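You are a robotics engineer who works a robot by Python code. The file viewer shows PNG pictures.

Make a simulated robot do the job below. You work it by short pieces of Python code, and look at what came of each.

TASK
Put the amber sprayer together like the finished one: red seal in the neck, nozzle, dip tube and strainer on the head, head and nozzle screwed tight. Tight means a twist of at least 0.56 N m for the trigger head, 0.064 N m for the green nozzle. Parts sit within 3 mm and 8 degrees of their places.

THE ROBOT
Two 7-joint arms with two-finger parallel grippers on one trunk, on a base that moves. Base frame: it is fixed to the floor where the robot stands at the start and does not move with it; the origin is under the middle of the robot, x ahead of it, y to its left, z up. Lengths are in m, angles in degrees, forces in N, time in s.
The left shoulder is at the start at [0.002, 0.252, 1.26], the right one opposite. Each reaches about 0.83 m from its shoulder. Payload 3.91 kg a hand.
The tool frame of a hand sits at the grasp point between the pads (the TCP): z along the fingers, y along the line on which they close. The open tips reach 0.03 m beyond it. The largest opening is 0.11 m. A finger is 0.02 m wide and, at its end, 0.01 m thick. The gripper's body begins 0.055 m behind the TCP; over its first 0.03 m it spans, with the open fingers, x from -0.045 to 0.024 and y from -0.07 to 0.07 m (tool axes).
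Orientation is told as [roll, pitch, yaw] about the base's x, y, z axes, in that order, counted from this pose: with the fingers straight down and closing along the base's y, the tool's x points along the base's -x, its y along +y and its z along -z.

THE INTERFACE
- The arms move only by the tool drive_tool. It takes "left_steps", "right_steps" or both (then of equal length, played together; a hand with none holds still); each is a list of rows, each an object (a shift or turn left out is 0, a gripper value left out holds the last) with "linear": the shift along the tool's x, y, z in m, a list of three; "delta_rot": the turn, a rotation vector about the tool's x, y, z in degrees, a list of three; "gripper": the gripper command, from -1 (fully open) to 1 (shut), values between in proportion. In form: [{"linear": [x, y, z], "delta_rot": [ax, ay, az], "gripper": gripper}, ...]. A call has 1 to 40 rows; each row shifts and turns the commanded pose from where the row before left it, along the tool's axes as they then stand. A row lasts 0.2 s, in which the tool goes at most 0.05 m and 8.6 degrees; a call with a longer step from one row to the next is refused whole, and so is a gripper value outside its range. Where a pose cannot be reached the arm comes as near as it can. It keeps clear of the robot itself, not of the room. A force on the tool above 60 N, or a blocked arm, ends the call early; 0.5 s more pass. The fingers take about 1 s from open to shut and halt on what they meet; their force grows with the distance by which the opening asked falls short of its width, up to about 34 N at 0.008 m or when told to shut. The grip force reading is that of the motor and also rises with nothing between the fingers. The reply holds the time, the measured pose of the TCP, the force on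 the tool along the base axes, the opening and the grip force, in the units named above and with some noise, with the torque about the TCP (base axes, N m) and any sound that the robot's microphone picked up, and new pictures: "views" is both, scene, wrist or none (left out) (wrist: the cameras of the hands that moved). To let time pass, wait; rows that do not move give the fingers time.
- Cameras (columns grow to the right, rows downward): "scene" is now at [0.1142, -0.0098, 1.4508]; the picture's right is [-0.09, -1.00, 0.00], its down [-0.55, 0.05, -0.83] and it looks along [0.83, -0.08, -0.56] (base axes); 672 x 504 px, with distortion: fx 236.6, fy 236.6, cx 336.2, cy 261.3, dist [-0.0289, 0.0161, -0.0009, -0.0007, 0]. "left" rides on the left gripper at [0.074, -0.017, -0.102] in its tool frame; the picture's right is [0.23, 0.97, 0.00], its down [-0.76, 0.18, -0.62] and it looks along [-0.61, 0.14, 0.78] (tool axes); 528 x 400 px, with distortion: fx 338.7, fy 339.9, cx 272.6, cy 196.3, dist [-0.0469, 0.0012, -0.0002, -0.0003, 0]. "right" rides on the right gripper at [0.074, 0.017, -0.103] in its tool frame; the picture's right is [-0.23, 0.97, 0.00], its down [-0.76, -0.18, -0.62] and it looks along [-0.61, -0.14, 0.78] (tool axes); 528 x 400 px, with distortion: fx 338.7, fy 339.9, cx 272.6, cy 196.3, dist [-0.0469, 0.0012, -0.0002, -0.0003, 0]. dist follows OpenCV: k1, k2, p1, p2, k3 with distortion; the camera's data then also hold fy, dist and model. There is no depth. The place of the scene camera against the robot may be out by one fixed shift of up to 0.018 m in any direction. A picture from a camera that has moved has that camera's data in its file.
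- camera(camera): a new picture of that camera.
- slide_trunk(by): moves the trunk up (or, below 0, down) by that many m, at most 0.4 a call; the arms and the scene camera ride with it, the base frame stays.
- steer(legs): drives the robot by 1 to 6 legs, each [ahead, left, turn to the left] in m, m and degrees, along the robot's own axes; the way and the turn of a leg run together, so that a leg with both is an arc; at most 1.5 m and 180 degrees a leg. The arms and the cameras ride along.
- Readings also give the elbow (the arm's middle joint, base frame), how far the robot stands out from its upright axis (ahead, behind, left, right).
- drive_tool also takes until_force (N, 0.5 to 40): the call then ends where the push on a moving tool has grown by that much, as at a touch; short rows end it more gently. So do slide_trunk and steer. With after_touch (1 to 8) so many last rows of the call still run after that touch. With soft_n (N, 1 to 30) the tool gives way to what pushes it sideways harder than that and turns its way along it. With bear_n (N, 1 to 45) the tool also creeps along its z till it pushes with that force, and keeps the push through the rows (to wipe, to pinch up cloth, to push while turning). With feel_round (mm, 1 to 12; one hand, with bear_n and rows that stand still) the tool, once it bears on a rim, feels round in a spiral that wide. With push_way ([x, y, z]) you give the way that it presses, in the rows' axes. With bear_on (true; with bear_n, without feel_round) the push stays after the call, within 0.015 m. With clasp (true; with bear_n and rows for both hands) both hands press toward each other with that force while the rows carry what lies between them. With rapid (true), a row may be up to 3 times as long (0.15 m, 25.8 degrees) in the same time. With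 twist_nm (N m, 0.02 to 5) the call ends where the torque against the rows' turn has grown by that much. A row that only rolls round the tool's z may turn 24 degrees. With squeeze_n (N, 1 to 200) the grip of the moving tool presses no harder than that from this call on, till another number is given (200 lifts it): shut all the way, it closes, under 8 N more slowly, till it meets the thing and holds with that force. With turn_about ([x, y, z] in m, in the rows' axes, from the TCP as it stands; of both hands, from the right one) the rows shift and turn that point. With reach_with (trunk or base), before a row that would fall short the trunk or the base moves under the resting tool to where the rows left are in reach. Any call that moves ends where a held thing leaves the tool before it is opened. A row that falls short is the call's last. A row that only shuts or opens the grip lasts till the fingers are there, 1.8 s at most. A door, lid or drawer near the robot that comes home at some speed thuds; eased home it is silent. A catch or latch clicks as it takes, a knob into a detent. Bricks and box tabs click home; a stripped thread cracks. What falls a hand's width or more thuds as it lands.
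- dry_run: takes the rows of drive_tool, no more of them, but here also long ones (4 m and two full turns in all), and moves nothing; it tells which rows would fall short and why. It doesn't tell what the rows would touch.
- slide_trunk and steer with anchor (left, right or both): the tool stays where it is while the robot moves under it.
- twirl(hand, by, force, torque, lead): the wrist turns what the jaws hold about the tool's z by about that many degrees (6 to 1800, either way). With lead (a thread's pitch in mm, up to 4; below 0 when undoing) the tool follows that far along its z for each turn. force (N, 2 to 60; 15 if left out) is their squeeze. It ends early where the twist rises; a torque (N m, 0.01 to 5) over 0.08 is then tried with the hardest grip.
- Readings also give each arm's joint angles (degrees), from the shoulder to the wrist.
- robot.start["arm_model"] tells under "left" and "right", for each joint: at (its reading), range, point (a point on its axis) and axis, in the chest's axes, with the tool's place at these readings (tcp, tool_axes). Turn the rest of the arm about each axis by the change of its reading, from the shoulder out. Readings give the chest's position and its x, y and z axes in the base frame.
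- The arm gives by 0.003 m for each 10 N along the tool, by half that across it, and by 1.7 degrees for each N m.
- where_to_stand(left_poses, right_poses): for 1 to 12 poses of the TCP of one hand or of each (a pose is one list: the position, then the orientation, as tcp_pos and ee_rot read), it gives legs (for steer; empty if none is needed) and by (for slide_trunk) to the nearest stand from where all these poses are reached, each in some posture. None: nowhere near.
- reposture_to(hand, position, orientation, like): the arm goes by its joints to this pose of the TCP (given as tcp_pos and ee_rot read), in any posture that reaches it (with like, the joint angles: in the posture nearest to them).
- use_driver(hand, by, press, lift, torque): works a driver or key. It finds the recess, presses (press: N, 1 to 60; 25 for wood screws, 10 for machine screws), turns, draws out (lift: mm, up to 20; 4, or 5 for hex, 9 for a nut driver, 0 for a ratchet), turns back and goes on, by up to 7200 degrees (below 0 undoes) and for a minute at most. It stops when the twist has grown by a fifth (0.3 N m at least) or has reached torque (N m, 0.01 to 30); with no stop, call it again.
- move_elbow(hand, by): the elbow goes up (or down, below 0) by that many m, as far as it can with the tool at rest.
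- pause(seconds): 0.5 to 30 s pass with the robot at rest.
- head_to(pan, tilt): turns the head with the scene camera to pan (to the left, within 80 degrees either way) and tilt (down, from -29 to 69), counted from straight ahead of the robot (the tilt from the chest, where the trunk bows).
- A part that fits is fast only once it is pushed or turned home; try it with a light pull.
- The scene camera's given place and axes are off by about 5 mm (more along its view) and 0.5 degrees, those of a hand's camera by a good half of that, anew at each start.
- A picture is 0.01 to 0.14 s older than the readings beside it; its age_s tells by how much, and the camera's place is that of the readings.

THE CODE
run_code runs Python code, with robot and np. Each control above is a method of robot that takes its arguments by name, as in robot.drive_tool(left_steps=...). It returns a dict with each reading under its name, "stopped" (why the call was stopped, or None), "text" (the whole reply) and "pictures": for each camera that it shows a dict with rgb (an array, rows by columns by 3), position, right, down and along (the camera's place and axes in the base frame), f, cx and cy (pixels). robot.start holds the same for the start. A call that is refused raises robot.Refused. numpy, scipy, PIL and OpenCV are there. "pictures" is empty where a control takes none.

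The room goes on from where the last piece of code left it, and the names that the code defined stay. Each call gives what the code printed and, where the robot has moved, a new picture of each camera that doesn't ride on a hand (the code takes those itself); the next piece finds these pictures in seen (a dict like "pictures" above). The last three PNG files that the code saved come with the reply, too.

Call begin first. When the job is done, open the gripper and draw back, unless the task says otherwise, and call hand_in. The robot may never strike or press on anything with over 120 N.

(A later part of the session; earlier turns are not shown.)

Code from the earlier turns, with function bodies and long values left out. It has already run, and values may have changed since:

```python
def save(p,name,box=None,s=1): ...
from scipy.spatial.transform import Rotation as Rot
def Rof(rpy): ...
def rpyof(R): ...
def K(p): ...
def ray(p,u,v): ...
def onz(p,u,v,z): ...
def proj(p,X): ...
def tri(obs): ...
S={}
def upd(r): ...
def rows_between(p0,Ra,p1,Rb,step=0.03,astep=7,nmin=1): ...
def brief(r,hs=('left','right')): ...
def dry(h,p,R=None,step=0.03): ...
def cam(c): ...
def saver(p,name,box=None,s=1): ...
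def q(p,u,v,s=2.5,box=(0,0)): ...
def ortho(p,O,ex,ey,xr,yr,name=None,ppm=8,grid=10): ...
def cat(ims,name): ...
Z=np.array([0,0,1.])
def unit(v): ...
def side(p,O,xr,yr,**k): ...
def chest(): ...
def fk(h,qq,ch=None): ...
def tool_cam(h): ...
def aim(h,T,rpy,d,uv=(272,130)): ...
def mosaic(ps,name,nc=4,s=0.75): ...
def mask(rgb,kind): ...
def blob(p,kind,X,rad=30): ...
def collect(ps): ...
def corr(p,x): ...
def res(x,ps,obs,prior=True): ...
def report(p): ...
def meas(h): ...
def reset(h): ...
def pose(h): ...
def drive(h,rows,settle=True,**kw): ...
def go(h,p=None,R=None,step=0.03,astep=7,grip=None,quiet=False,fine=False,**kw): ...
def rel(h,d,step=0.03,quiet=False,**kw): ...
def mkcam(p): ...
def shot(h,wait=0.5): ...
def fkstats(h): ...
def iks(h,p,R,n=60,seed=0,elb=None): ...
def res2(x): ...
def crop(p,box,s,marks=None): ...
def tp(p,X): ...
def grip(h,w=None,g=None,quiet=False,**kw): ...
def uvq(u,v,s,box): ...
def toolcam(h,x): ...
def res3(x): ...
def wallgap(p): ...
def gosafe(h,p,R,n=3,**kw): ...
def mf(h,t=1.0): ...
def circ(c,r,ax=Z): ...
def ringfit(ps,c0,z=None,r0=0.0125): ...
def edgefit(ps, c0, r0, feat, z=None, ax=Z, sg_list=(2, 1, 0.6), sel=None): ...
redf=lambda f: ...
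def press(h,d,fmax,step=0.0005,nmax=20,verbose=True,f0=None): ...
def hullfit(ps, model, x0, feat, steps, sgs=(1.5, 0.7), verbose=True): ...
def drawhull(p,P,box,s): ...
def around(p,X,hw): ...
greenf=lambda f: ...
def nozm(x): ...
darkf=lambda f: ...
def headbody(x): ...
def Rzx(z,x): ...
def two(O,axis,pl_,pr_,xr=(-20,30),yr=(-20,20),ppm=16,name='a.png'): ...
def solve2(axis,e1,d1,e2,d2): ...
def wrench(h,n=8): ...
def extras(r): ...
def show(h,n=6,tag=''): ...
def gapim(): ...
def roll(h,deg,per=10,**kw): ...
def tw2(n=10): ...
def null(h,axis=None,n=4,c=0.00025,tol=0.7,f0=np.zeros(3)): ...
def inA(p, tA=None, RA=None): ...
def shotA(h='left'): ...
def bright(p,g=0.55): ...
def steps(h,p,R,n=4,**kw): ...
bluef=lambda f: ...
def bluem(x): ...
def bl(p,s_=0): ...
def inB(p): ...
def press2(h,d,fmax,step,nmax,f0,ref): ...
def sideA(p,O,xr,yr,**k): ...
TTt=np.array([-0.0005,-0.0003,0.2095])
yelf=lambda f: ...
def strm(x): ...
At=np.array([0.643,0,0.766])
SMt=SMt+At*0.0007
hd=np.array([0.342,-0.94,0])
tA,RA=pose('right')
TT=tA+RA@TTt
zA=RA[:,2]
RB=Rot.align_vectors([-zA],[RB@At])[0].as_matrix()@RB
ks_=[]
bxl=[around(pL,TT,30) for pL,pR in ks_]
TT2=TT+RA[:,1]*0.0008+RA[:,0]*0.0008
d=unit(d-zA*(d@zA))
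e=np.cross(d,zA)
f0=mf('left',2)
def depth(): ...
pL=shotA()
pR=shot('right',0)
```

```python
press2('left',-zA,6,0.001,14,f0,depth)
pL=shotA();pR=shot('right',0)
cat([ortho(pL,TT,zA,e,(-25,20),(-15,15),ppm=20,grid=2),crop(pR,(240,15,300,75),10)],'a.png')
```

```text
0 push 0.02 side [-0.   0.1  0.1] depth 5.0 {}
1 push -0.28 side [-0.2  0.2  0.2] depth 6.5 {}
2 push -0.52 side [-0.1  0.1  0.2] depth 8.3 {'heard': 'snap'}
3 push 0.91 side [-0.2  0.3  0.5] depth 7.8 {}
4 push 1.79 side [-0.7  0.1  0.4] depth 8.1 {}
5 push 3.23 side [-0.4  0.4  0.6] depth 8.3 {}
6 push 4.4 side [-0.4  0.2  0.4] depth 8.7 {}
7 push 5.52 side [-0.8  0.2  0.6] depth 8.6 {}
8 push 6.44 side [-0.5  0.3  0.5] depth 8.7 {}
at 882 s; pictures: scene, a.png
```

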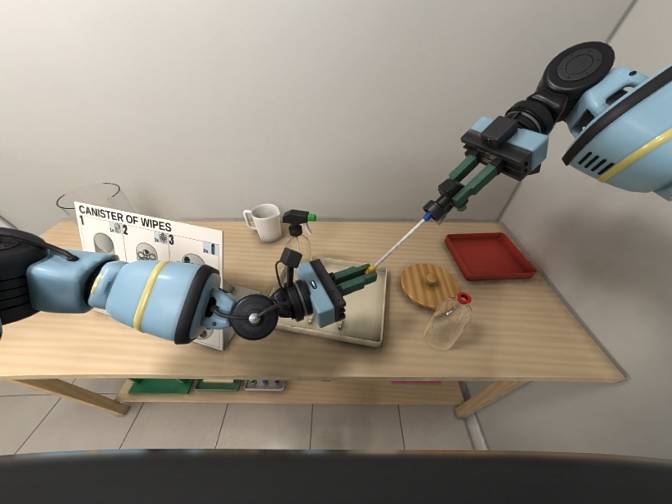

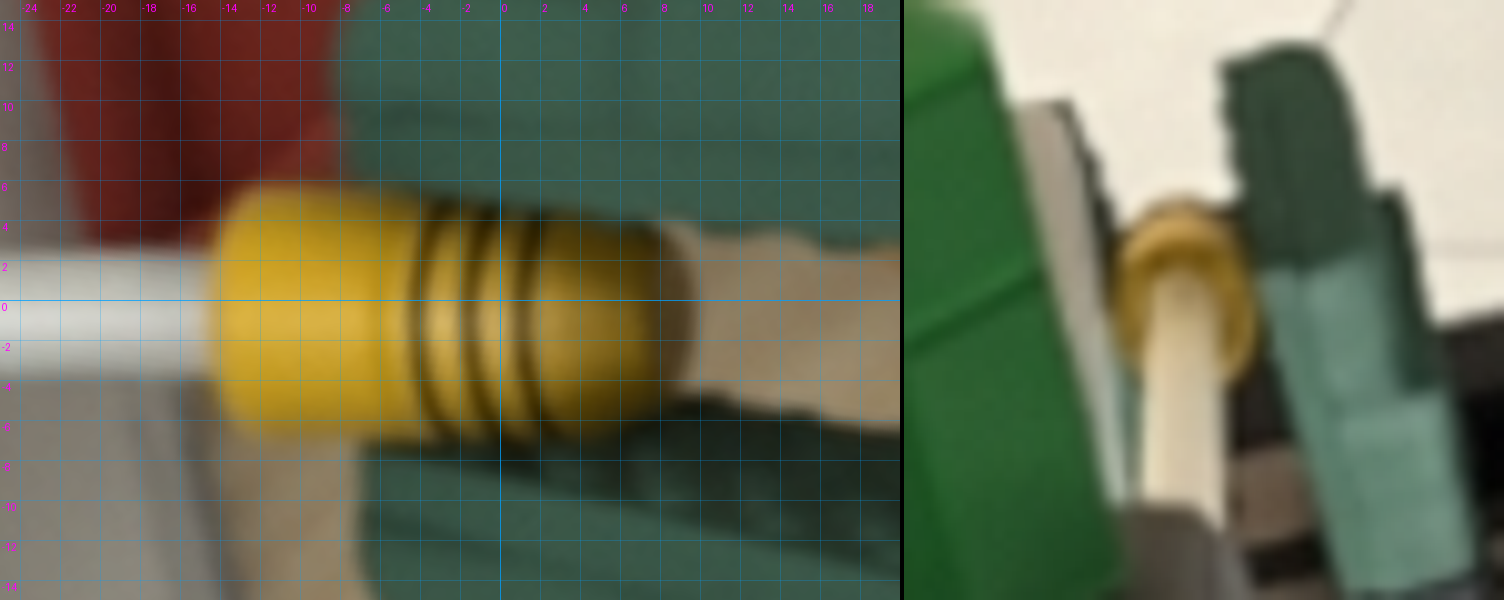

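```python
rel('left',zA*0.004,step=0.002,quiet=True)
press2('left',zA,1.0,0.0007,8,f0,depth)
null('left',f0=f0,c=0.0006,tol=0.5)
grip('left',0.03)
t,R=pose('left');rel('left',zA*0.03-R[:,2]*0.03,step=0.01,quiet=True)
pL=shotA();pR=shot('right',0)
cat([crop(pL,(180,0,380,200),3),crop(pR,(240,15,300,75),10)],'a.png')
```

```text
0 push -1.93 side [-0.5  0.3  0.6] depth 8.1 {}
1 push 0.41 side [-0.6  0.3  0.6] depth 8.4 {}
2 push 0.05 side [-0.3  0.4  0.6] depth 8.3 {}
3 push 1.9 side [-1.2  0.2  0.7] depth 8.3 {}
nulled [-0.3  0.3  0.1]
t=890.8 stopped=None
 left p=[0.606, 0.134, 1.0875] rpy=[83.2, 89.4, -167.2] F=[0.1, 0.2, -0.1] M=[0.02, -0.04, 0.04] w=0.0302 gf=0.1
 {'left_mean force': [-0.02, -0.25, 0.31], 'right_mean force': [0.07, -0.44, -0.56], "left joints allow a turn about the tool's z of": [140.0, -360.0], 'stops so far': 1}
at 893 s; pictures: scene, a.png
```

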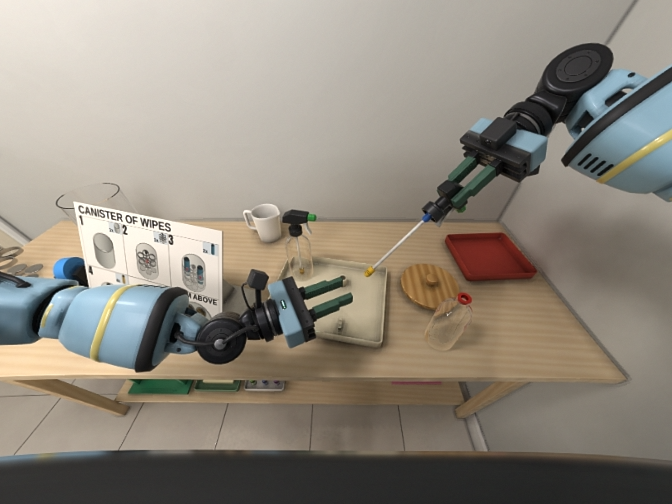

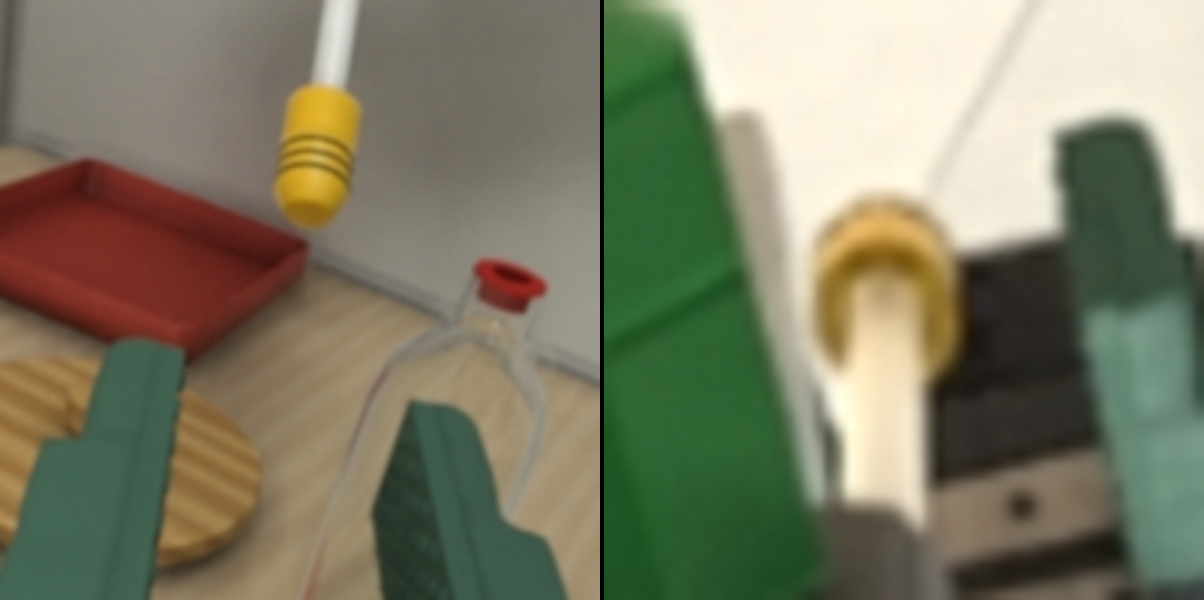

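```python
steps('right',[0.66,-0.02,1.29],[0,0,110],4)
go('right',[0.63,-0.05,1.29],[0,0,200],quiet=True);brief(S,('right',)) if False else None
SL=np.array([0.5831,-0.0878,1.0275]);STt=np.array([-0.0005,0.0003,0.2225])
RA=Rof([0,0,200])
r=go('right',SL+Z*0.03-RA@STt,RA,step=0.01,fine=True);print(S['right_elbow'],wallgap(S['right_elbow']),S['right_joint angles'])
RB=Rzx(np.array([0.342,-0.94,0])*np.cos(0.2)+Z*np.sin(0.2),Z)
p,R=aim('left',SL+Z*0.01,RB,0.21,(272,70));print(p,p-0.19*R[:,2])
grip('left',g=-1,quiet=True)
steps('left',p,R,3)
pL=shotA();pR=shot('right',0)
tA,RA=pose('right')
cat([crop(pL,(0,0,528,400),1.6,proj(pL,[SL,tA+RA@STt])),crop(pR,(220,0,348,128),5,proj(pR,[SL,tA+RA@STt]))],'a.png')
```

```text
elbow [0.4499, -0.2308, 1.3916] [122.0, 32.0, -90.0, 85.8, 111.3, -104.5, -59.4]
t=902.0 stopped=None
 right p=[0.5831, -0.087, 1.279] rpy=[-0.1, 0.3, -160.0] F=[-0.5, 1.0, 0.7] M=[0.03, 0.02, -0.01] w=0.023 gf=32.1
 {"right joints allow a turn about the tool's z of": [340.0, -30.0], 'stops so far': 1}
[0.3902, -0.3028, 1.3648] 0.18731799999999998 [121.3, 49.2, -85.6, 105.2, 112.6, -107.3, -145.8]
[ 0.5486 -0.0007  1.0085] [0.4849 0.1743 0.9708]
 elbow [0.5418, 0.453, 1.0928] [67.6, 10.5, -112.6, 98.8, -72.8, -47.6, -48.4]
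at 907 s; pictures: scene, a.png
```

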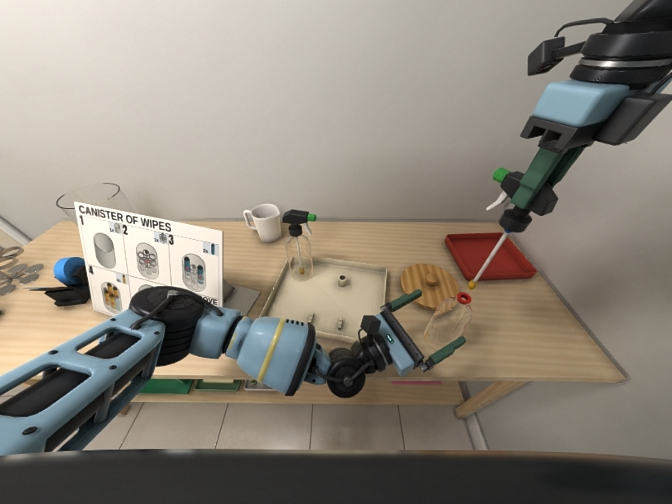

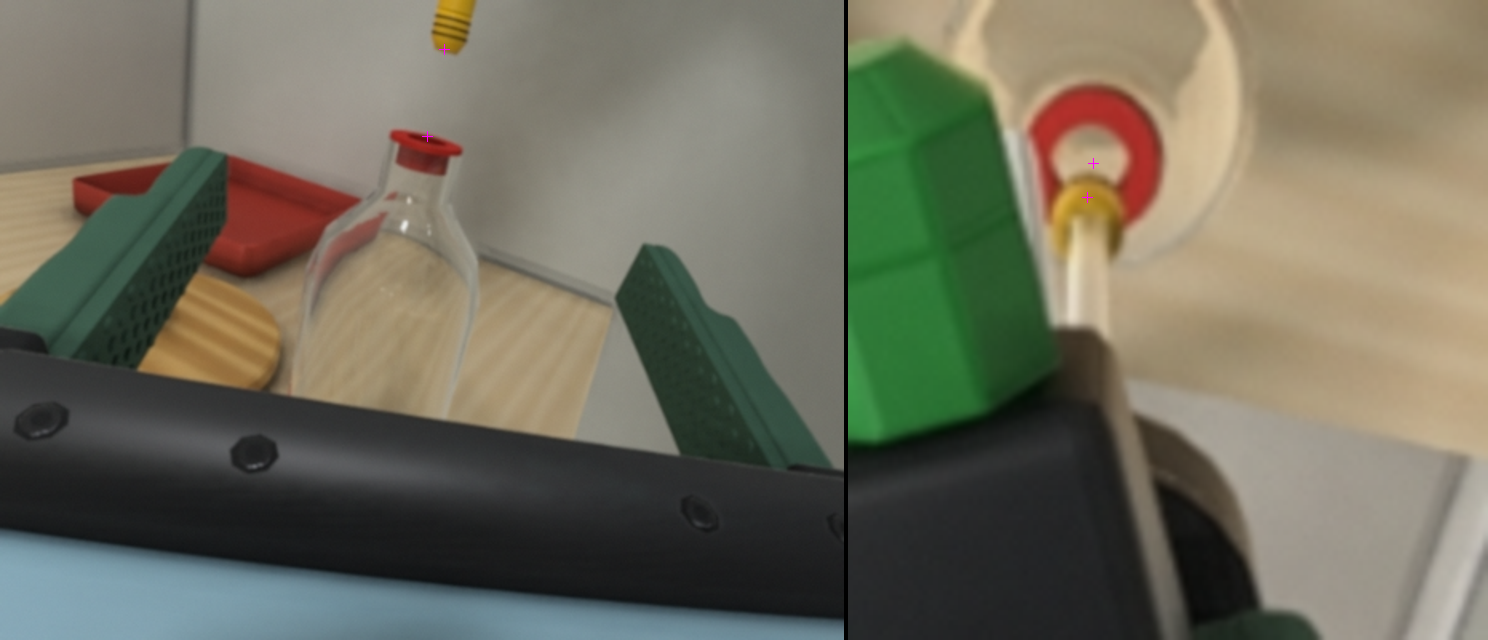

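```python
rel('right',[0,0,-0.023],step=0.005,quiet=True)
def look(name='a.png',yr=(-20,30)):
    global pL,pR,eL
    pL=shotA();pR=shot('right',0);d=SL-pL['position'];d[2]=0;eL=np.cross(unit(d),Z)
    tA,RA=pose('right');print('left right-axis',eL.round(2),'A x,y',RA[:,0].round(2),RA[:,1].round(2))
    cat([side(pL,SL,(-22,22),yr,ppm=16,grid=2),ortho(pR,SL,RA[:,1],RA[:,0],(-22,22),(-25,25),ppm=16,grid=2)],name)
look()
```

```text
left right-axis [-0.96 -0.28  0.  ] A x,y [0.94 0.34 0.01] [ 0.34 -0.94 -0.  ]
at 909 s; pictures: scene, a.png
```

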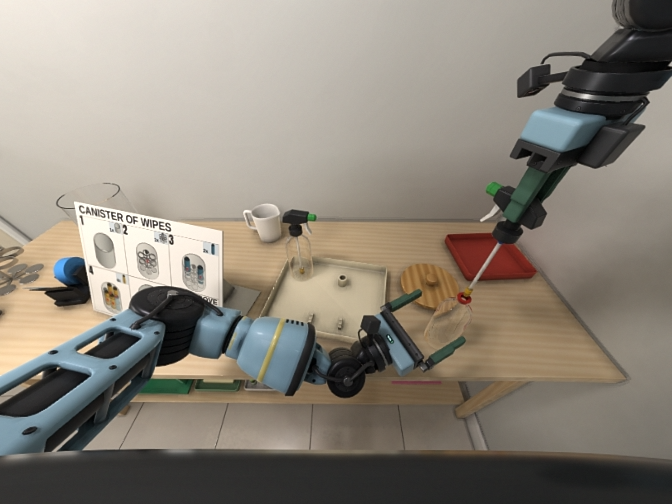

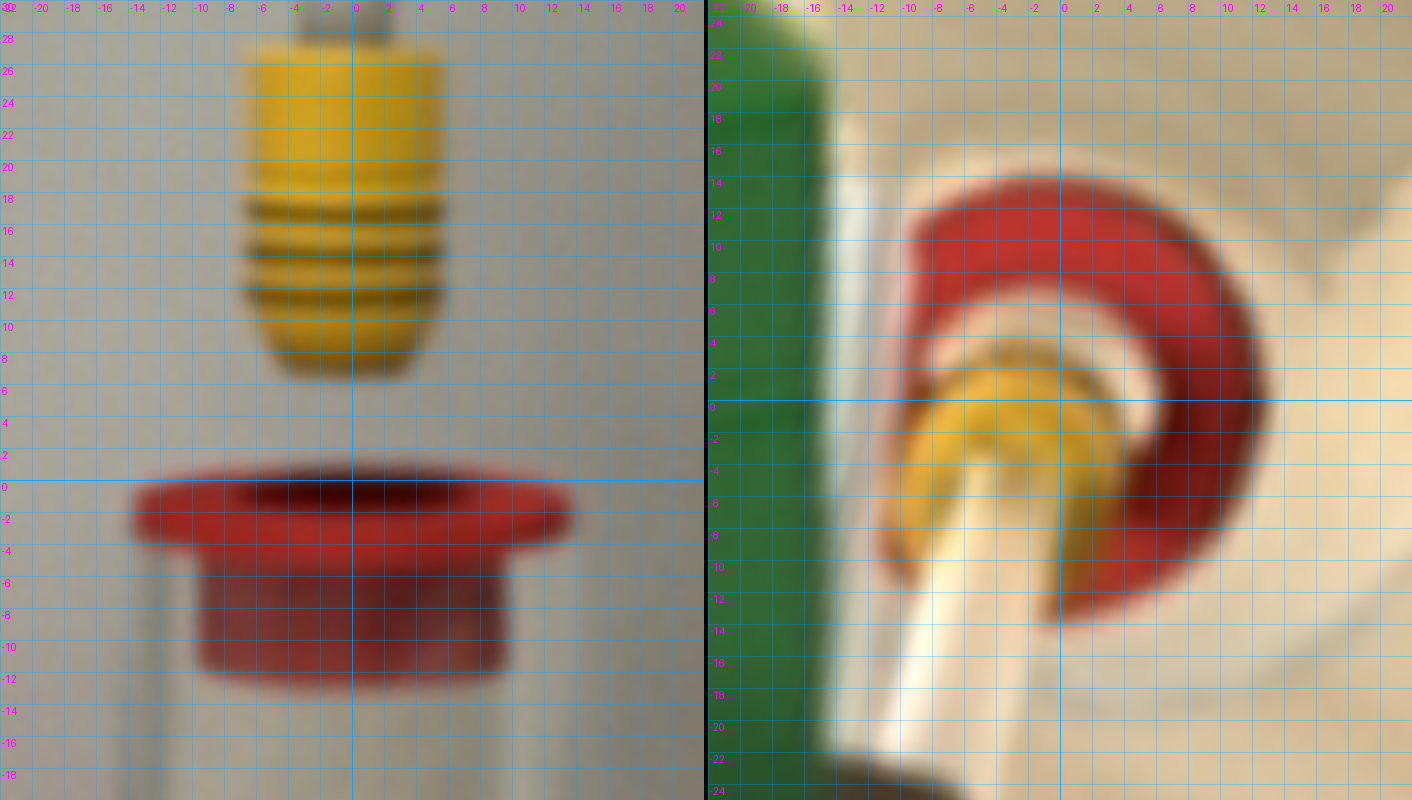

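```python
tA,RA=pose('right');rel('right',eL*0.0004+RA[:,1]*0.0012,quiet=True)
f0r=mf('right',2);print(f0r)
for k in range(5):
    rel('right',[0,0,-0.004],step=0.001,quiet=True);f=mf('right',0.8)-f0r;print(f.round(1))
    if np.linalg.norm(f)>1.2:break
look()
```

```text
[-0.11  0.04 -0.53]
[ 0.  -0.3  0.2]
[0.  0.3 0. ]
[-0.   0.   0.4]
[ 0.1 -0.3  0. ]
[ 0.1 -0.1  0.4]
left right-axis [-0.96 -0.28  0.  ] A x,y [0.94 0.34 0.01] [ 0.34 -0.94 -0.  ]
at 921 s; pictures: scene, a.png
```

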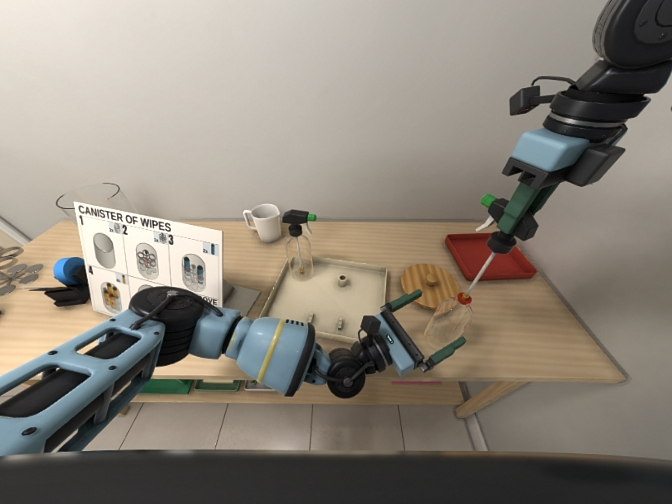

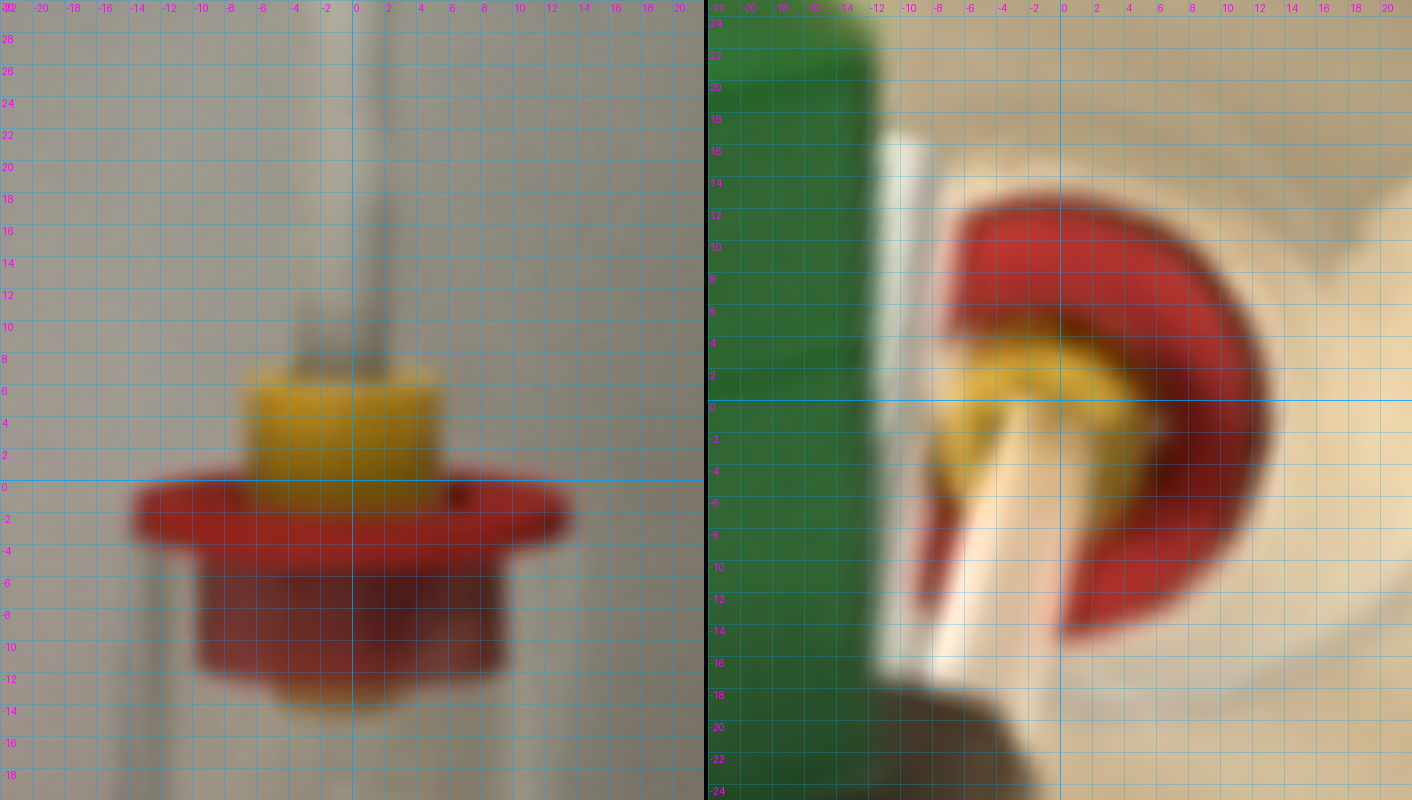

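```python
p0,_=pose('right');print(p0)
rel('right',[0,0,-0.02],step=0.002,quiet=True,until_force=3)
for z in(1.185,1.15,1.114):
    r=go('right',[p0[0],p0[1],z],RA,step=0.004,quiet=True,until_force=3);f=mf('right',0.8)-f0r;print(f.round(1),pose('right')[0],wallgap(S['right_elbow']))
    if r['stopped'] or np.linalg.norm(f)>1.2:break
look()
```

```text
[ 0.5825 -0.0884  1.2368]
[0.3 0.2 0.3] [ 0.5825 -0.0884  1.1851] 0.167941
[-0.  -0.3  0.2] [ 0.5824 -0.0884  1.15  ] 0.165049
[ 0.  -0.1  0.1] [ 0.5823 -0.0884  1.1141] 0.16377800000000003
left right-axis [-0.96 -0.28  0.  ] A x,y [0.94 0.34 0.01] [ 0.34 -0.94 -0.  ]
at 934 s; pictures: scene, a.png
```

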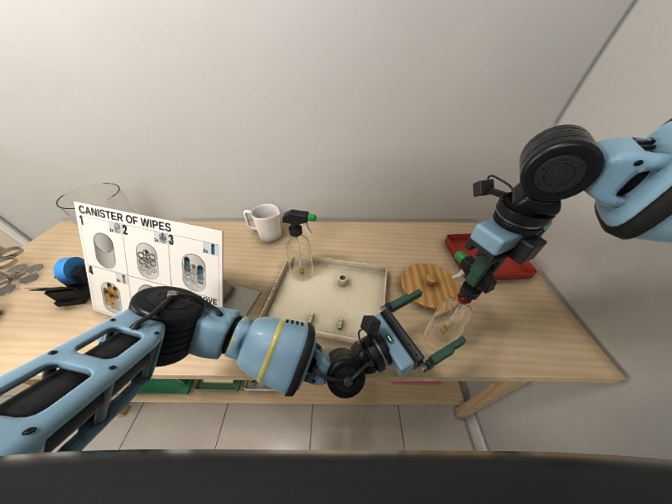

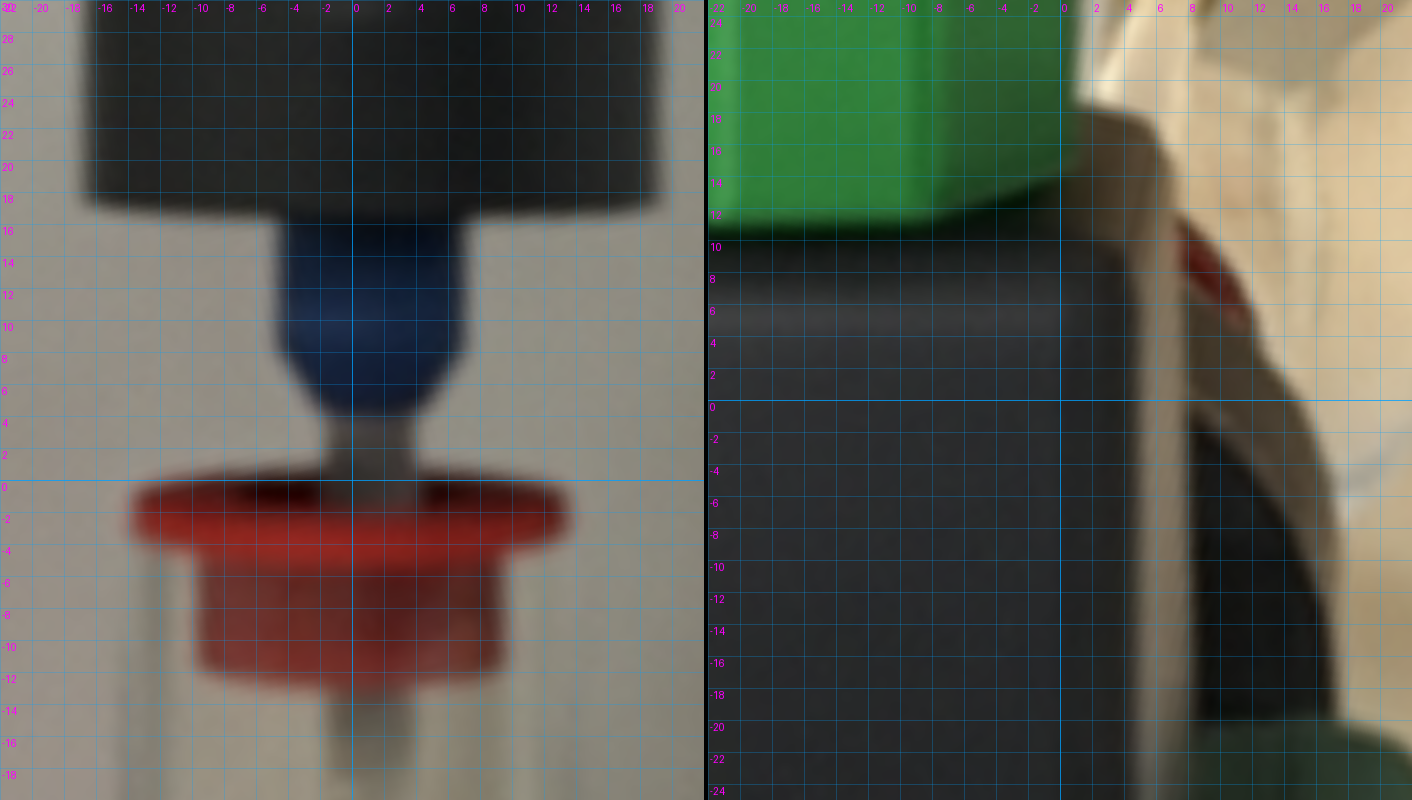

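```python
rel('right',-eL*0.0013-RA[:,1]*0.0007,quiet=True)
rel('right',[0,0,-0.004],step=0.001,quiet=True)
zref=lambda:1000*(0.6*fk('right',S['right_joint angles'])[0][2]+0.4*S['right_tcp_pos'][2]-0.069-SL[2])
press2('right',-Z,1.5,0.002,7,f0r,zref)
look()
```

```text
0 push 0.04 side [0.5 0.2 0. ] depth 11.1 {}
1 push 0.31 side [ 0.6 -0.6  0. ] depth 8.9 {}
2 push -0.1 side [-0.2  0.1  0. ] depth 7.3 {}
3 push 0.19 side [0.  0.1 0. ] depth 5.7 {}
4 push -0.01 side [0.3 0.  0. ] depth 4.0 {}
5 push -0.13 side [0.1 0.1 0. ] depth 1.0 {}
6 push -0.18 side [ 0.4 -0.1  0. ] depth -1.1 {}
left right-axis [-0.96 -0.28  0.  ] A x,y [0.94 0.34 0.01] [ 0.34 -0.94 -0.  ]
at 943 s; pictures: scene, a.png
```

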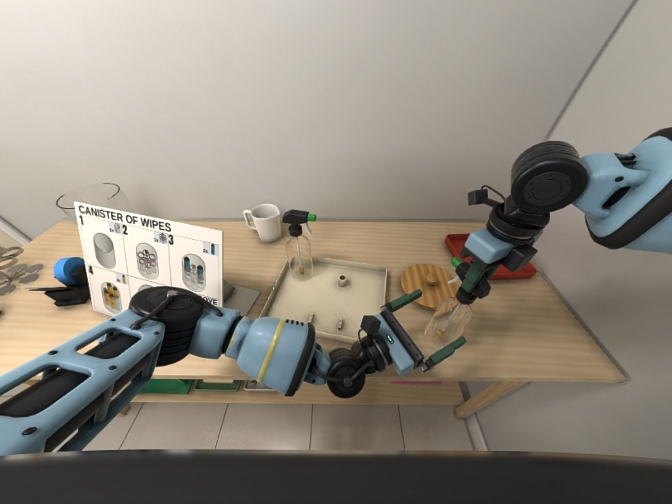

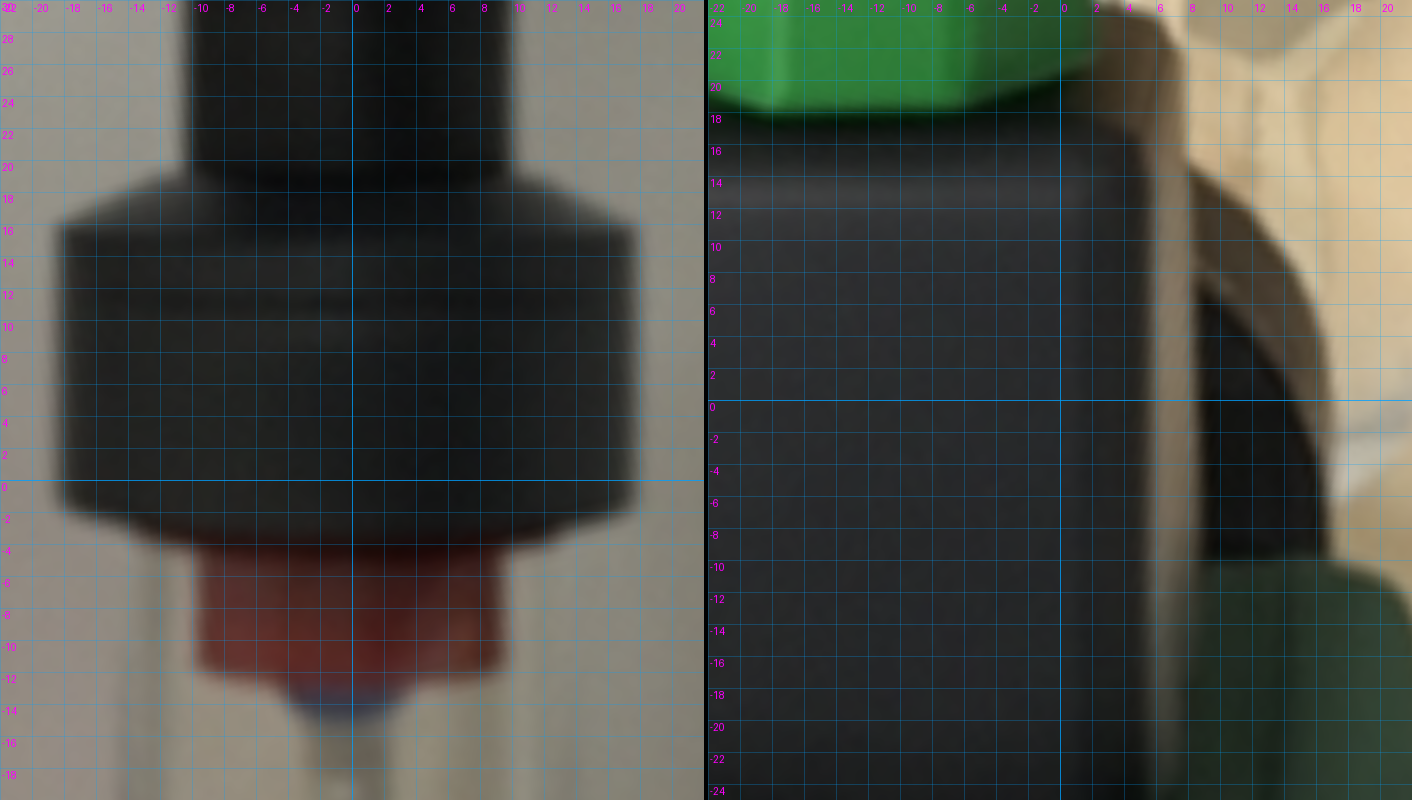

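```python
press2('right',-Z,2.0,0.001,14,f0r,zref)
look(yr=(-35,15))
```

```text
0 push 0.38 side [0.6 0.  0. ] depth -1.9 {}
1 push -0.02 side [ 0.1 -0.1  0. ] depth -3.2 {}
2 push 0.27 side [0.3 0.1 0. ] depth -4.3 {}
3 push 0.23 side [ 0.2 -0.4  0. ] depth -5.2 {}
4 push -0.11 side [ 0.  -0.1  0. ] depth -6.6 {}
5 push 0.38 side [0.3 0.  0. ] depth -6.6 {}
6 push 0.15 side [0.3 0.3 0. ] depth -7.7 {}
7 push 2.12 side [0.8 0.1 0. ] depth -8.7 {}
left right-axis [-0.96 -0.28  0.  ] A x,y [0.94 0.34 0.01] [ 0.34 -0.94 -0.  ]
at 953 s; pictures: scene, a.png
```

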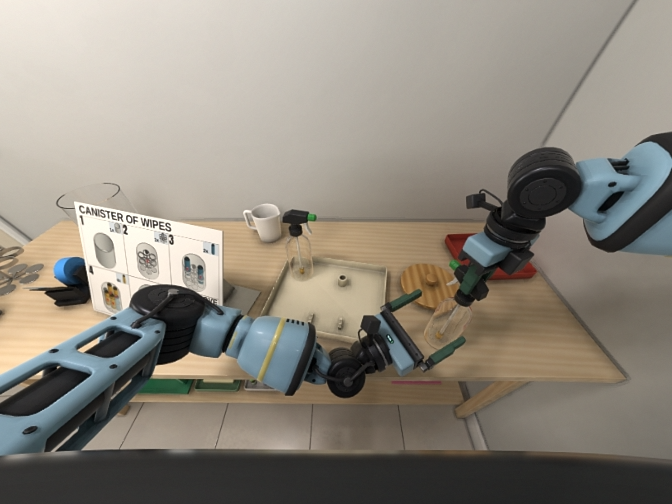

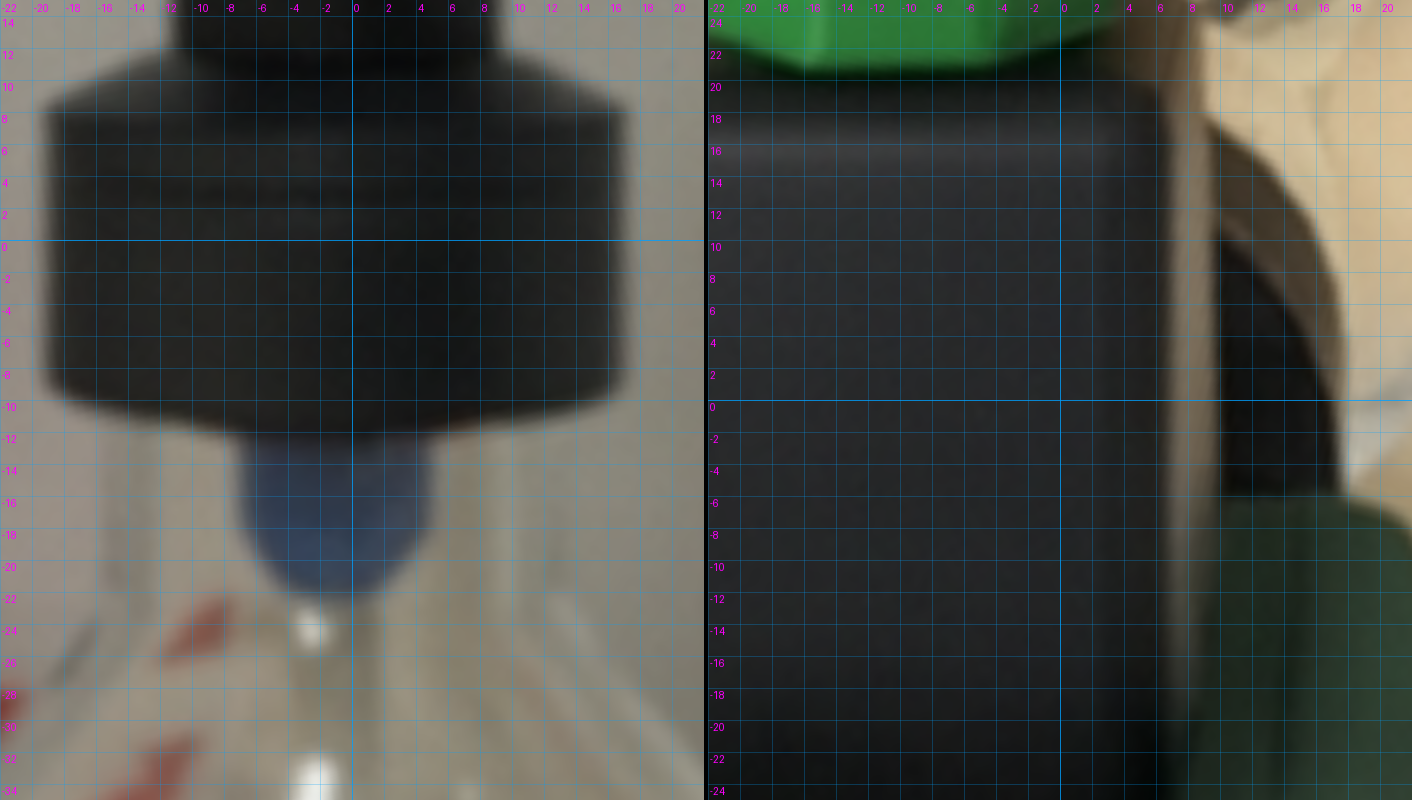

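```python
tA,RA=pose('right');BA=tA+RA@np.array([0,0.0004,0.069]);BA[:2]=0.5*(BA[:2]+SL[:2]);print(BA)
RH=Rzx(hd,Z);pH=np.r_[BA[:2],0.945]-hd*0.010
steps('left',pH-hd*0.07,RH,2)
r=go('left',pH,RH,step=0.005,until_force=3);print(S['left_elbow'],S['left_joint angles'])
pL=shot('left');cat([crop(pL,(0,0,528,400),1.6),side(pL,np.r_[BA[:2],0.945],(-60,60),(-60,40),ppm=6,grid=5)],'a.png')
```

```text
[ 0.5834 -0.088   1.0188]
 elbow [0.5381, 0.4369, 1.0853] [67.5, 7.5, -115.7, 92.4, -64.3, -41.5, -51.0]
t=957.9 stopped=None
 left p=[0.5799, -0.0787, 0.9457] rpy=[102.0, 89.8, -148.1] F=[-0.3, 0.7, -0.3] M=[0.02, 0.01, 0.02] w=0.1099 gf=0.1
 {"left joints allow a turn about the tool's z of": [130.0, -360.0], 'stops so far': 1}
[0.5277, 0.3723, 1.0904] [67.0, -3.2, -113.4, 76.9, -64.8, -37.2, -45.3]
at 958 s; pictures: scene, a.png
```

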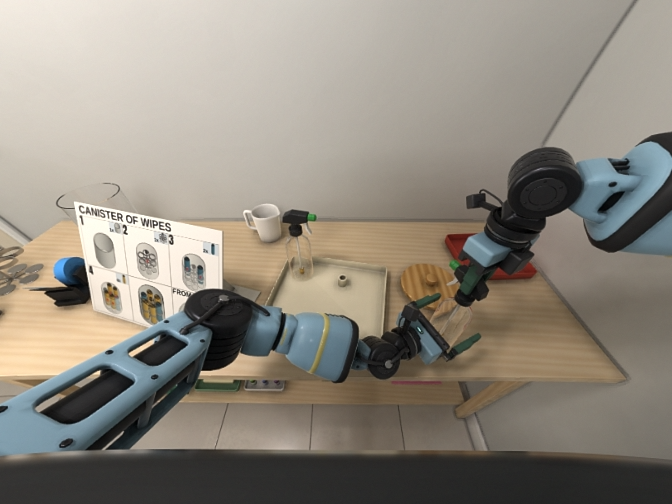

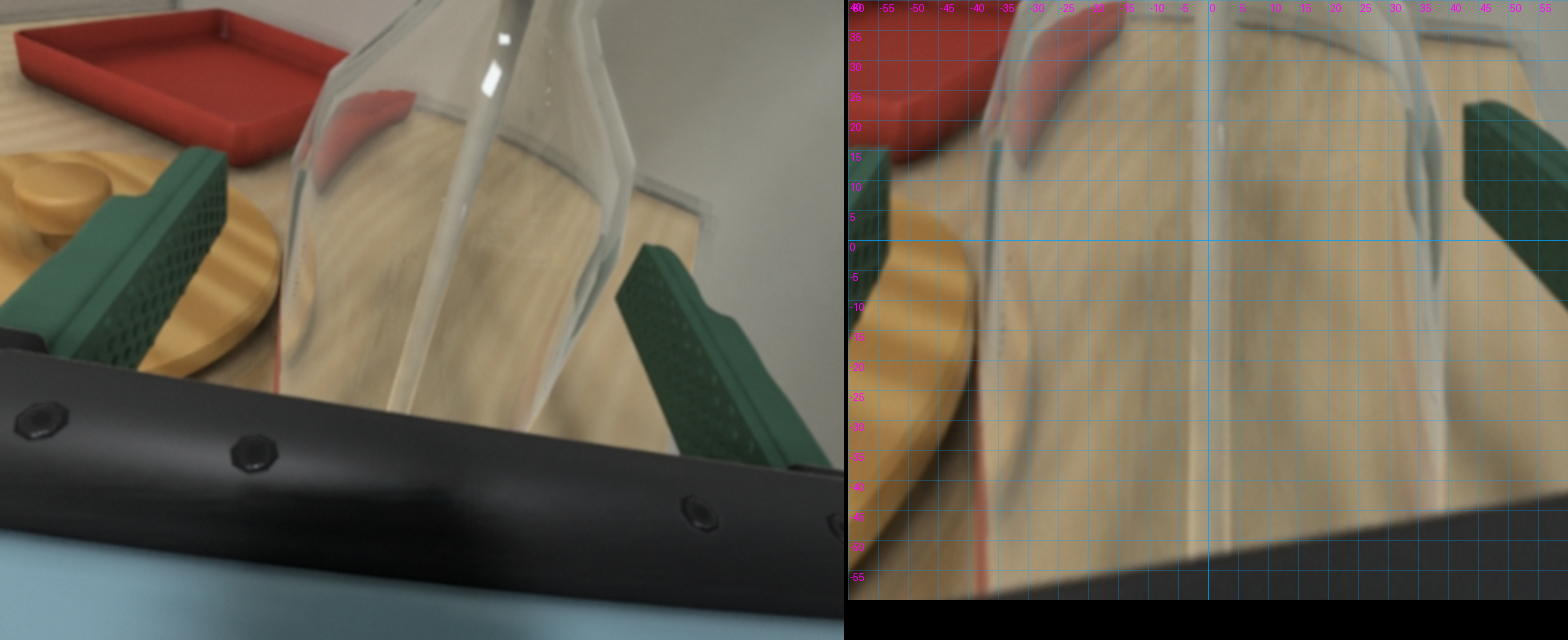

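```python
grip('left',0.08,quiet=True)
grip('left',g=1,squeeze_n=6);print(mf('left'),mf('right'))
grip('left',g=1,squeeze_n=200);print(mf('left'),mf('right'))
def showR(n=6,tag=''):
    F,M,Fo,Mo=wrench('right',n);tl,_=pose('left');ax_=np.r_[BA[:2],0.945]
    a=M[2];b=-(Mo+np.cross(tl-ax_,Fo))[2]
    print(tag,'FR',F.round(1),'FL',Fo.round(1),'twist R/L',round(a,3),round(b,3),'Mxy',M[:2].round(2),'yaw',S['right_ee_rot'],'z',round(zref(),1),'w',S['right_grip_width'],S['left_grip_width'])
    return F,a,b
showR()
```

```text
t=961.3 stopped=None
 left p=[0.5804, -0.079, 0.9455] rpy=[-156.0, 89.8, -45.9] F=[0.4, -0.1, 0.0] M=[-0.04, -0.02, 0.01] w=0.0714 gf=6.5
 {'left_mean force': [-0.11, 0.07, 0.1], 'right_mean force': [0.21, 0.46, 1.47], "left joints allow a turn about the tool's z of": [130.0, -360.0], 'stops so far': 1}
[-0.03 -0.18 -0.15] [0.13 0.28 1.56]
t=964.0 stopped=None
 left p=[0.5804, -0.079, 0.9456] rpy=[-76.3, 89.9, 33.7] F=[0.2, -0.3, -0.1] M=[0.04, 0.02, 0.01] w=0.0706 gf=32.9
 {'left_mean force': [0.24, -0.16, -0.35], 'right_mean force': [-0.38, 0.43, 1.65], "left joints allow a turn about the tool's z of": [130.0, -360.0], 'stops so far': 1}
[-0.18 -0.26  0.08] [-0.19  0.66  1.48]
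 FR [-0.1  0.5  1.5] FL [-0.  -0.3  0. ] twist R/L 0.012 -0.011 Mxy [-0.05  0.03] yaw [-0.1, 0.2, -160.1] z -8.8 w 0.023 0.0706
at 969 s; pictures: scene
```

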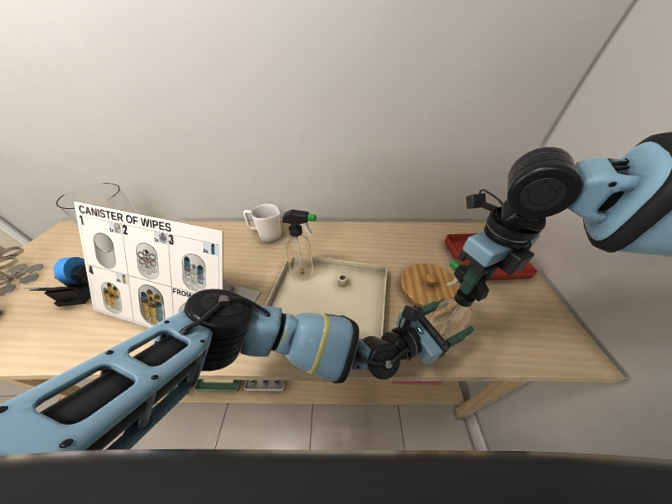

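```python
HT=0
def screw(nsteps,deg=40,per=4,lim=0.2,pitch=0.003):
    global HT
    F=mf('right')
    for k in range(nsteps):
        n=int(round(deg/per));R=pose('right')[1]
        adj=R.T@np.r_[F[:2]*0.0001*(np.linalg.norm(F[:2])>1.5),np.clip((F[2]-2.0)*0.0002,-0.0008,0.0008)]
        y0=S['right_ee_rot'][2]
        r=drive('right',[{'delta_rot':[0,0,per],'linear':list(map(float,np.array([0,0,pitch*per/360])+(adj if i==0 else 0)))} for i in range(n)],twist_nm=lim)
        HT+=(y0-S['right_ee_rot'][2]+180)%360-180
        F,a,b=showR(3,'%d %s %s gap %.3f q7 %d'%(HT,r['stopped'] or '',extras(r) or '',wallgap(S['right_elbow']),S['right_joint angles'][6]))
        if r['stopped'] or a>lim or wallgap(S['right_elbow'])<0.115: return False
    return True
screw(8)
```

```text
39   gap 0.160 q7 -103 FR [-0.5  0.   0.1] FL [0.8 0.2 0. ] twist R/L 0.073 0.068 Mxy [ 0.01 -0.03] yaw [0.0, 0.1, 160.0] z -9.4 w 0.023 0.0706
79   gap 0.165 q7 -63 FR [-0.3 -0.3 -0. ] FL [ 0.4  0.4 -0.2] twist R/L 0.073 0.109 Mxy [-0.01 -0.01] yaw [0.0, 0.1, 120.2] z -9.1 w 0.023 0.0706
119   gap 0.164 q7 -23 FR [-0.5 -0.7 -0. ] FL [0.8 0.8 0.1] twist R/L 0.073 0.067 Mxy [0.   0.01] yaw [0.0, 0.1, 80.0] z -10.3 w 0.023 0.0706
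159   gap 0.166 q7 16 FR [-1.9 -0.7  0.1] FL [1.6 1.1 0.1] twist R/L 0.07 0.051 Mxy [0.02 0.1 ] yaw [0.1, 0.2, 39.9] z -10.4 w 0.023 0.0706
199   gap 0.166 q7 56 FR [-0.7 -0.  -0.1] FL [ 0.7 -0.1 -0. ] twist R/L 0.037 0.046 Mxy [-0.02 -0.  ] yaw [0.0, 0.2, 0.1] z -10.7 w 0.023 0.0706
239   gap 0.164 q7 96 FR [-0.2  0.2 -0.2] FL [ 0.1 -0.2  0.1] twist R/L 0.077 0.05 Mxy [-0.01  0.01] yaw [0.0, 0.2, -40.1] z -11.1 w 0.023 0.0706
279   gap 0.163 q7 136 FR [-0.3  1.5  2.9] FL [ 0.4 -0.9  0.1] twist R/L 0.093 0.084 Mxy [ 0.03 -0.  ] yaw [0.0, 0.3, -80.1] z -11.5 w 0.023 0.0706
319   gap 0.199 q7 172 FR [ 0.   0.4 -0.7] FL [ 0.1 -0.2  0.1] twist R/L 0.053 0.044 Mxy [0.09 0.  ] yaw [0.0, 0.0, -120.1] z -11.4 w 0.023 0.0706
at 1003 s; pictures: scene
```

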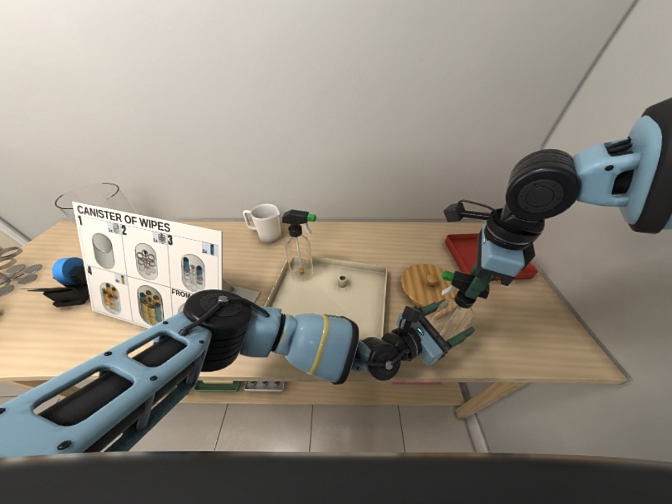

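```python
def regrip(back=180):
    p0,R0_=pose('right')
    grip('right',0.042,quiet=True);p0,R0_=pose('right')
    rel('right',[0,0,0.042],step=0.01,quiet=True)
    roll('right',-back,12)
    R1=R0_@Rot.from_rotvec([0,0,-np.radians(back)]).as_matrix()
    go('right',p0+Z*0.042,R1,fine=True,quiet=True)
    p=shot('right')
    r=go('right',p0,R1,step=0.005,until_force=4,quiet=True)
    if r['stopped']: return p,None
    go('right',p0,R1,fine=True,quiet=True)
    grip('right',0.03,quiet=True);grip('right',g=1,squeeze_n=6,quiet=True)
    null('right',axis=Z,c=0.0003,tol=1.0)
    grip('right',g=1,squeeze_n=200,quiet=True)
    showR(3,'regripped gap %.3f q7 %d'%(wallgap(S['right_elbow']),S['right_joint angles'][6]))
    return p,shot('right')
pa_,pb_=regrip()
mosaic([x for x in(pa_,pb_) if x is not None],'a.png',2,1.4)
```

```text
nulled [0.2 0.1 0. ]
regripped gap 0.170 q7 -4 FR [-0.   0.2  0.3] FL [ 0.3  0.3 -0.2] twist R/L -0.017 0.007 Mxy [0.01 0.01] yaw [0.0, 0.0, 59.8] z -11.9 w 0.0231 0.0706
at 1019 s; pictures: scene, a.png
```

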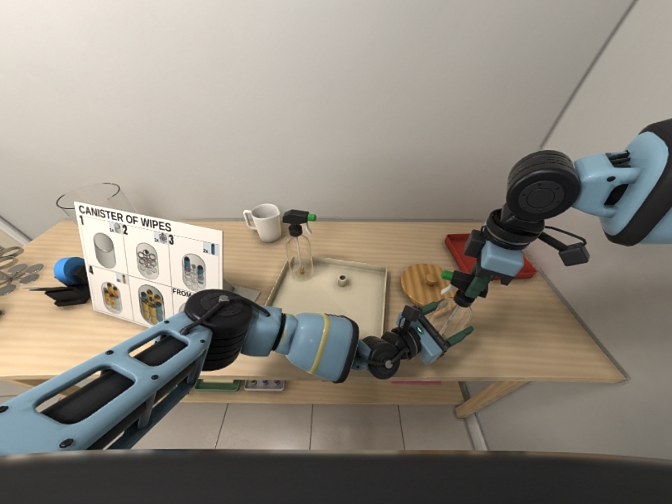

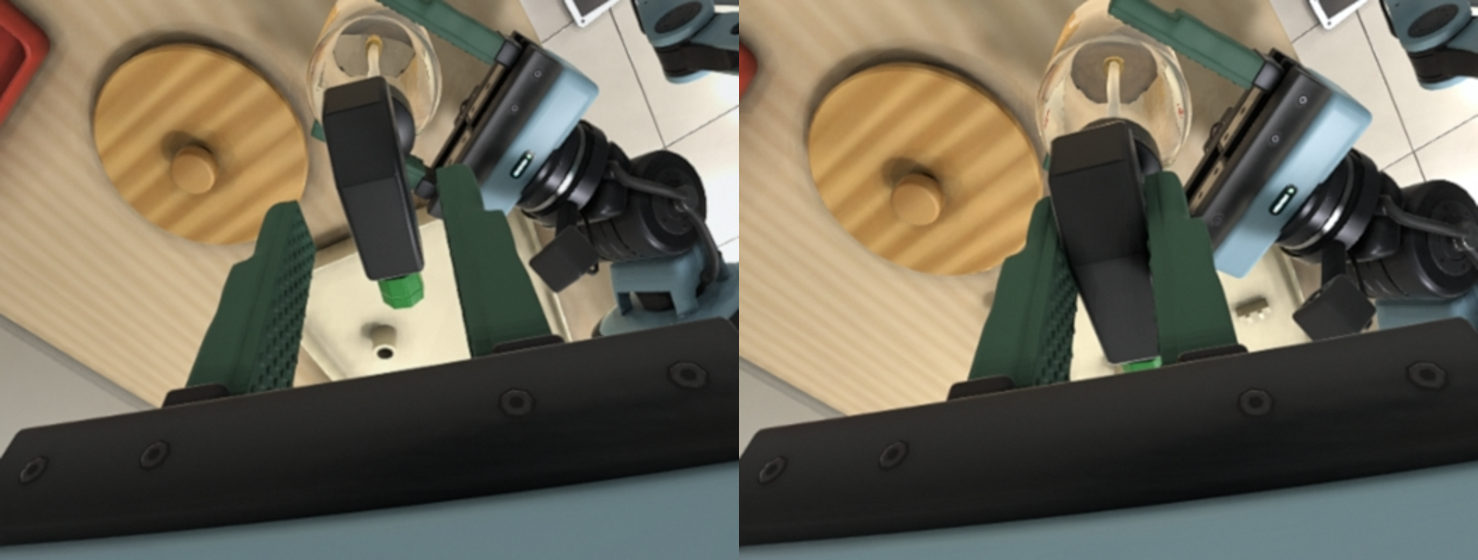

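```python
ok=screw(4,deg=40,per=2,lim=0.2)
```

```text
359   gap 0.173 q7 34 FR [-1.1  0.   0. ] FL [1.2 0.4 0.1] twist R/L 0.07 0.079 Mxy [-0. -0.] yaw [0.0, 0.1, 20.2] z -13.6 w 0.0231 0.0706
399   gap 0.173 q7 74 FR [-0.5  2.   0.1] FL [ 0.8 -1.5  0.4] twist R/L 0.063 0.056 Mxy [ 0.18 -0.05] yaw [0.2, 0.0, -19.8] z -14.1 w 0.0231 0.0706
439   gap 0.174 q7 114 FR [ 0.2  2.9 -0. ] FL [ 0.2 -2.5  0.2] twist R/L 0.073 0.077 Mxy [ 0.27 -0.02] yaw [0.2, 0.3, -60.0] z -12.9 w 0.0231 0.0706
479   gap 0.179 q7 154 FR [ 1.2  2.9 -0. ] FL [-0.6 -2.5  0.2] twist R/L 0.067 0.057 Mxy [ 0.3  -0.07] yaw [0.2, 0.2, -100.0] z -12.8 w 0.0231 0.0706
at 1043 s; pictures: scene
```

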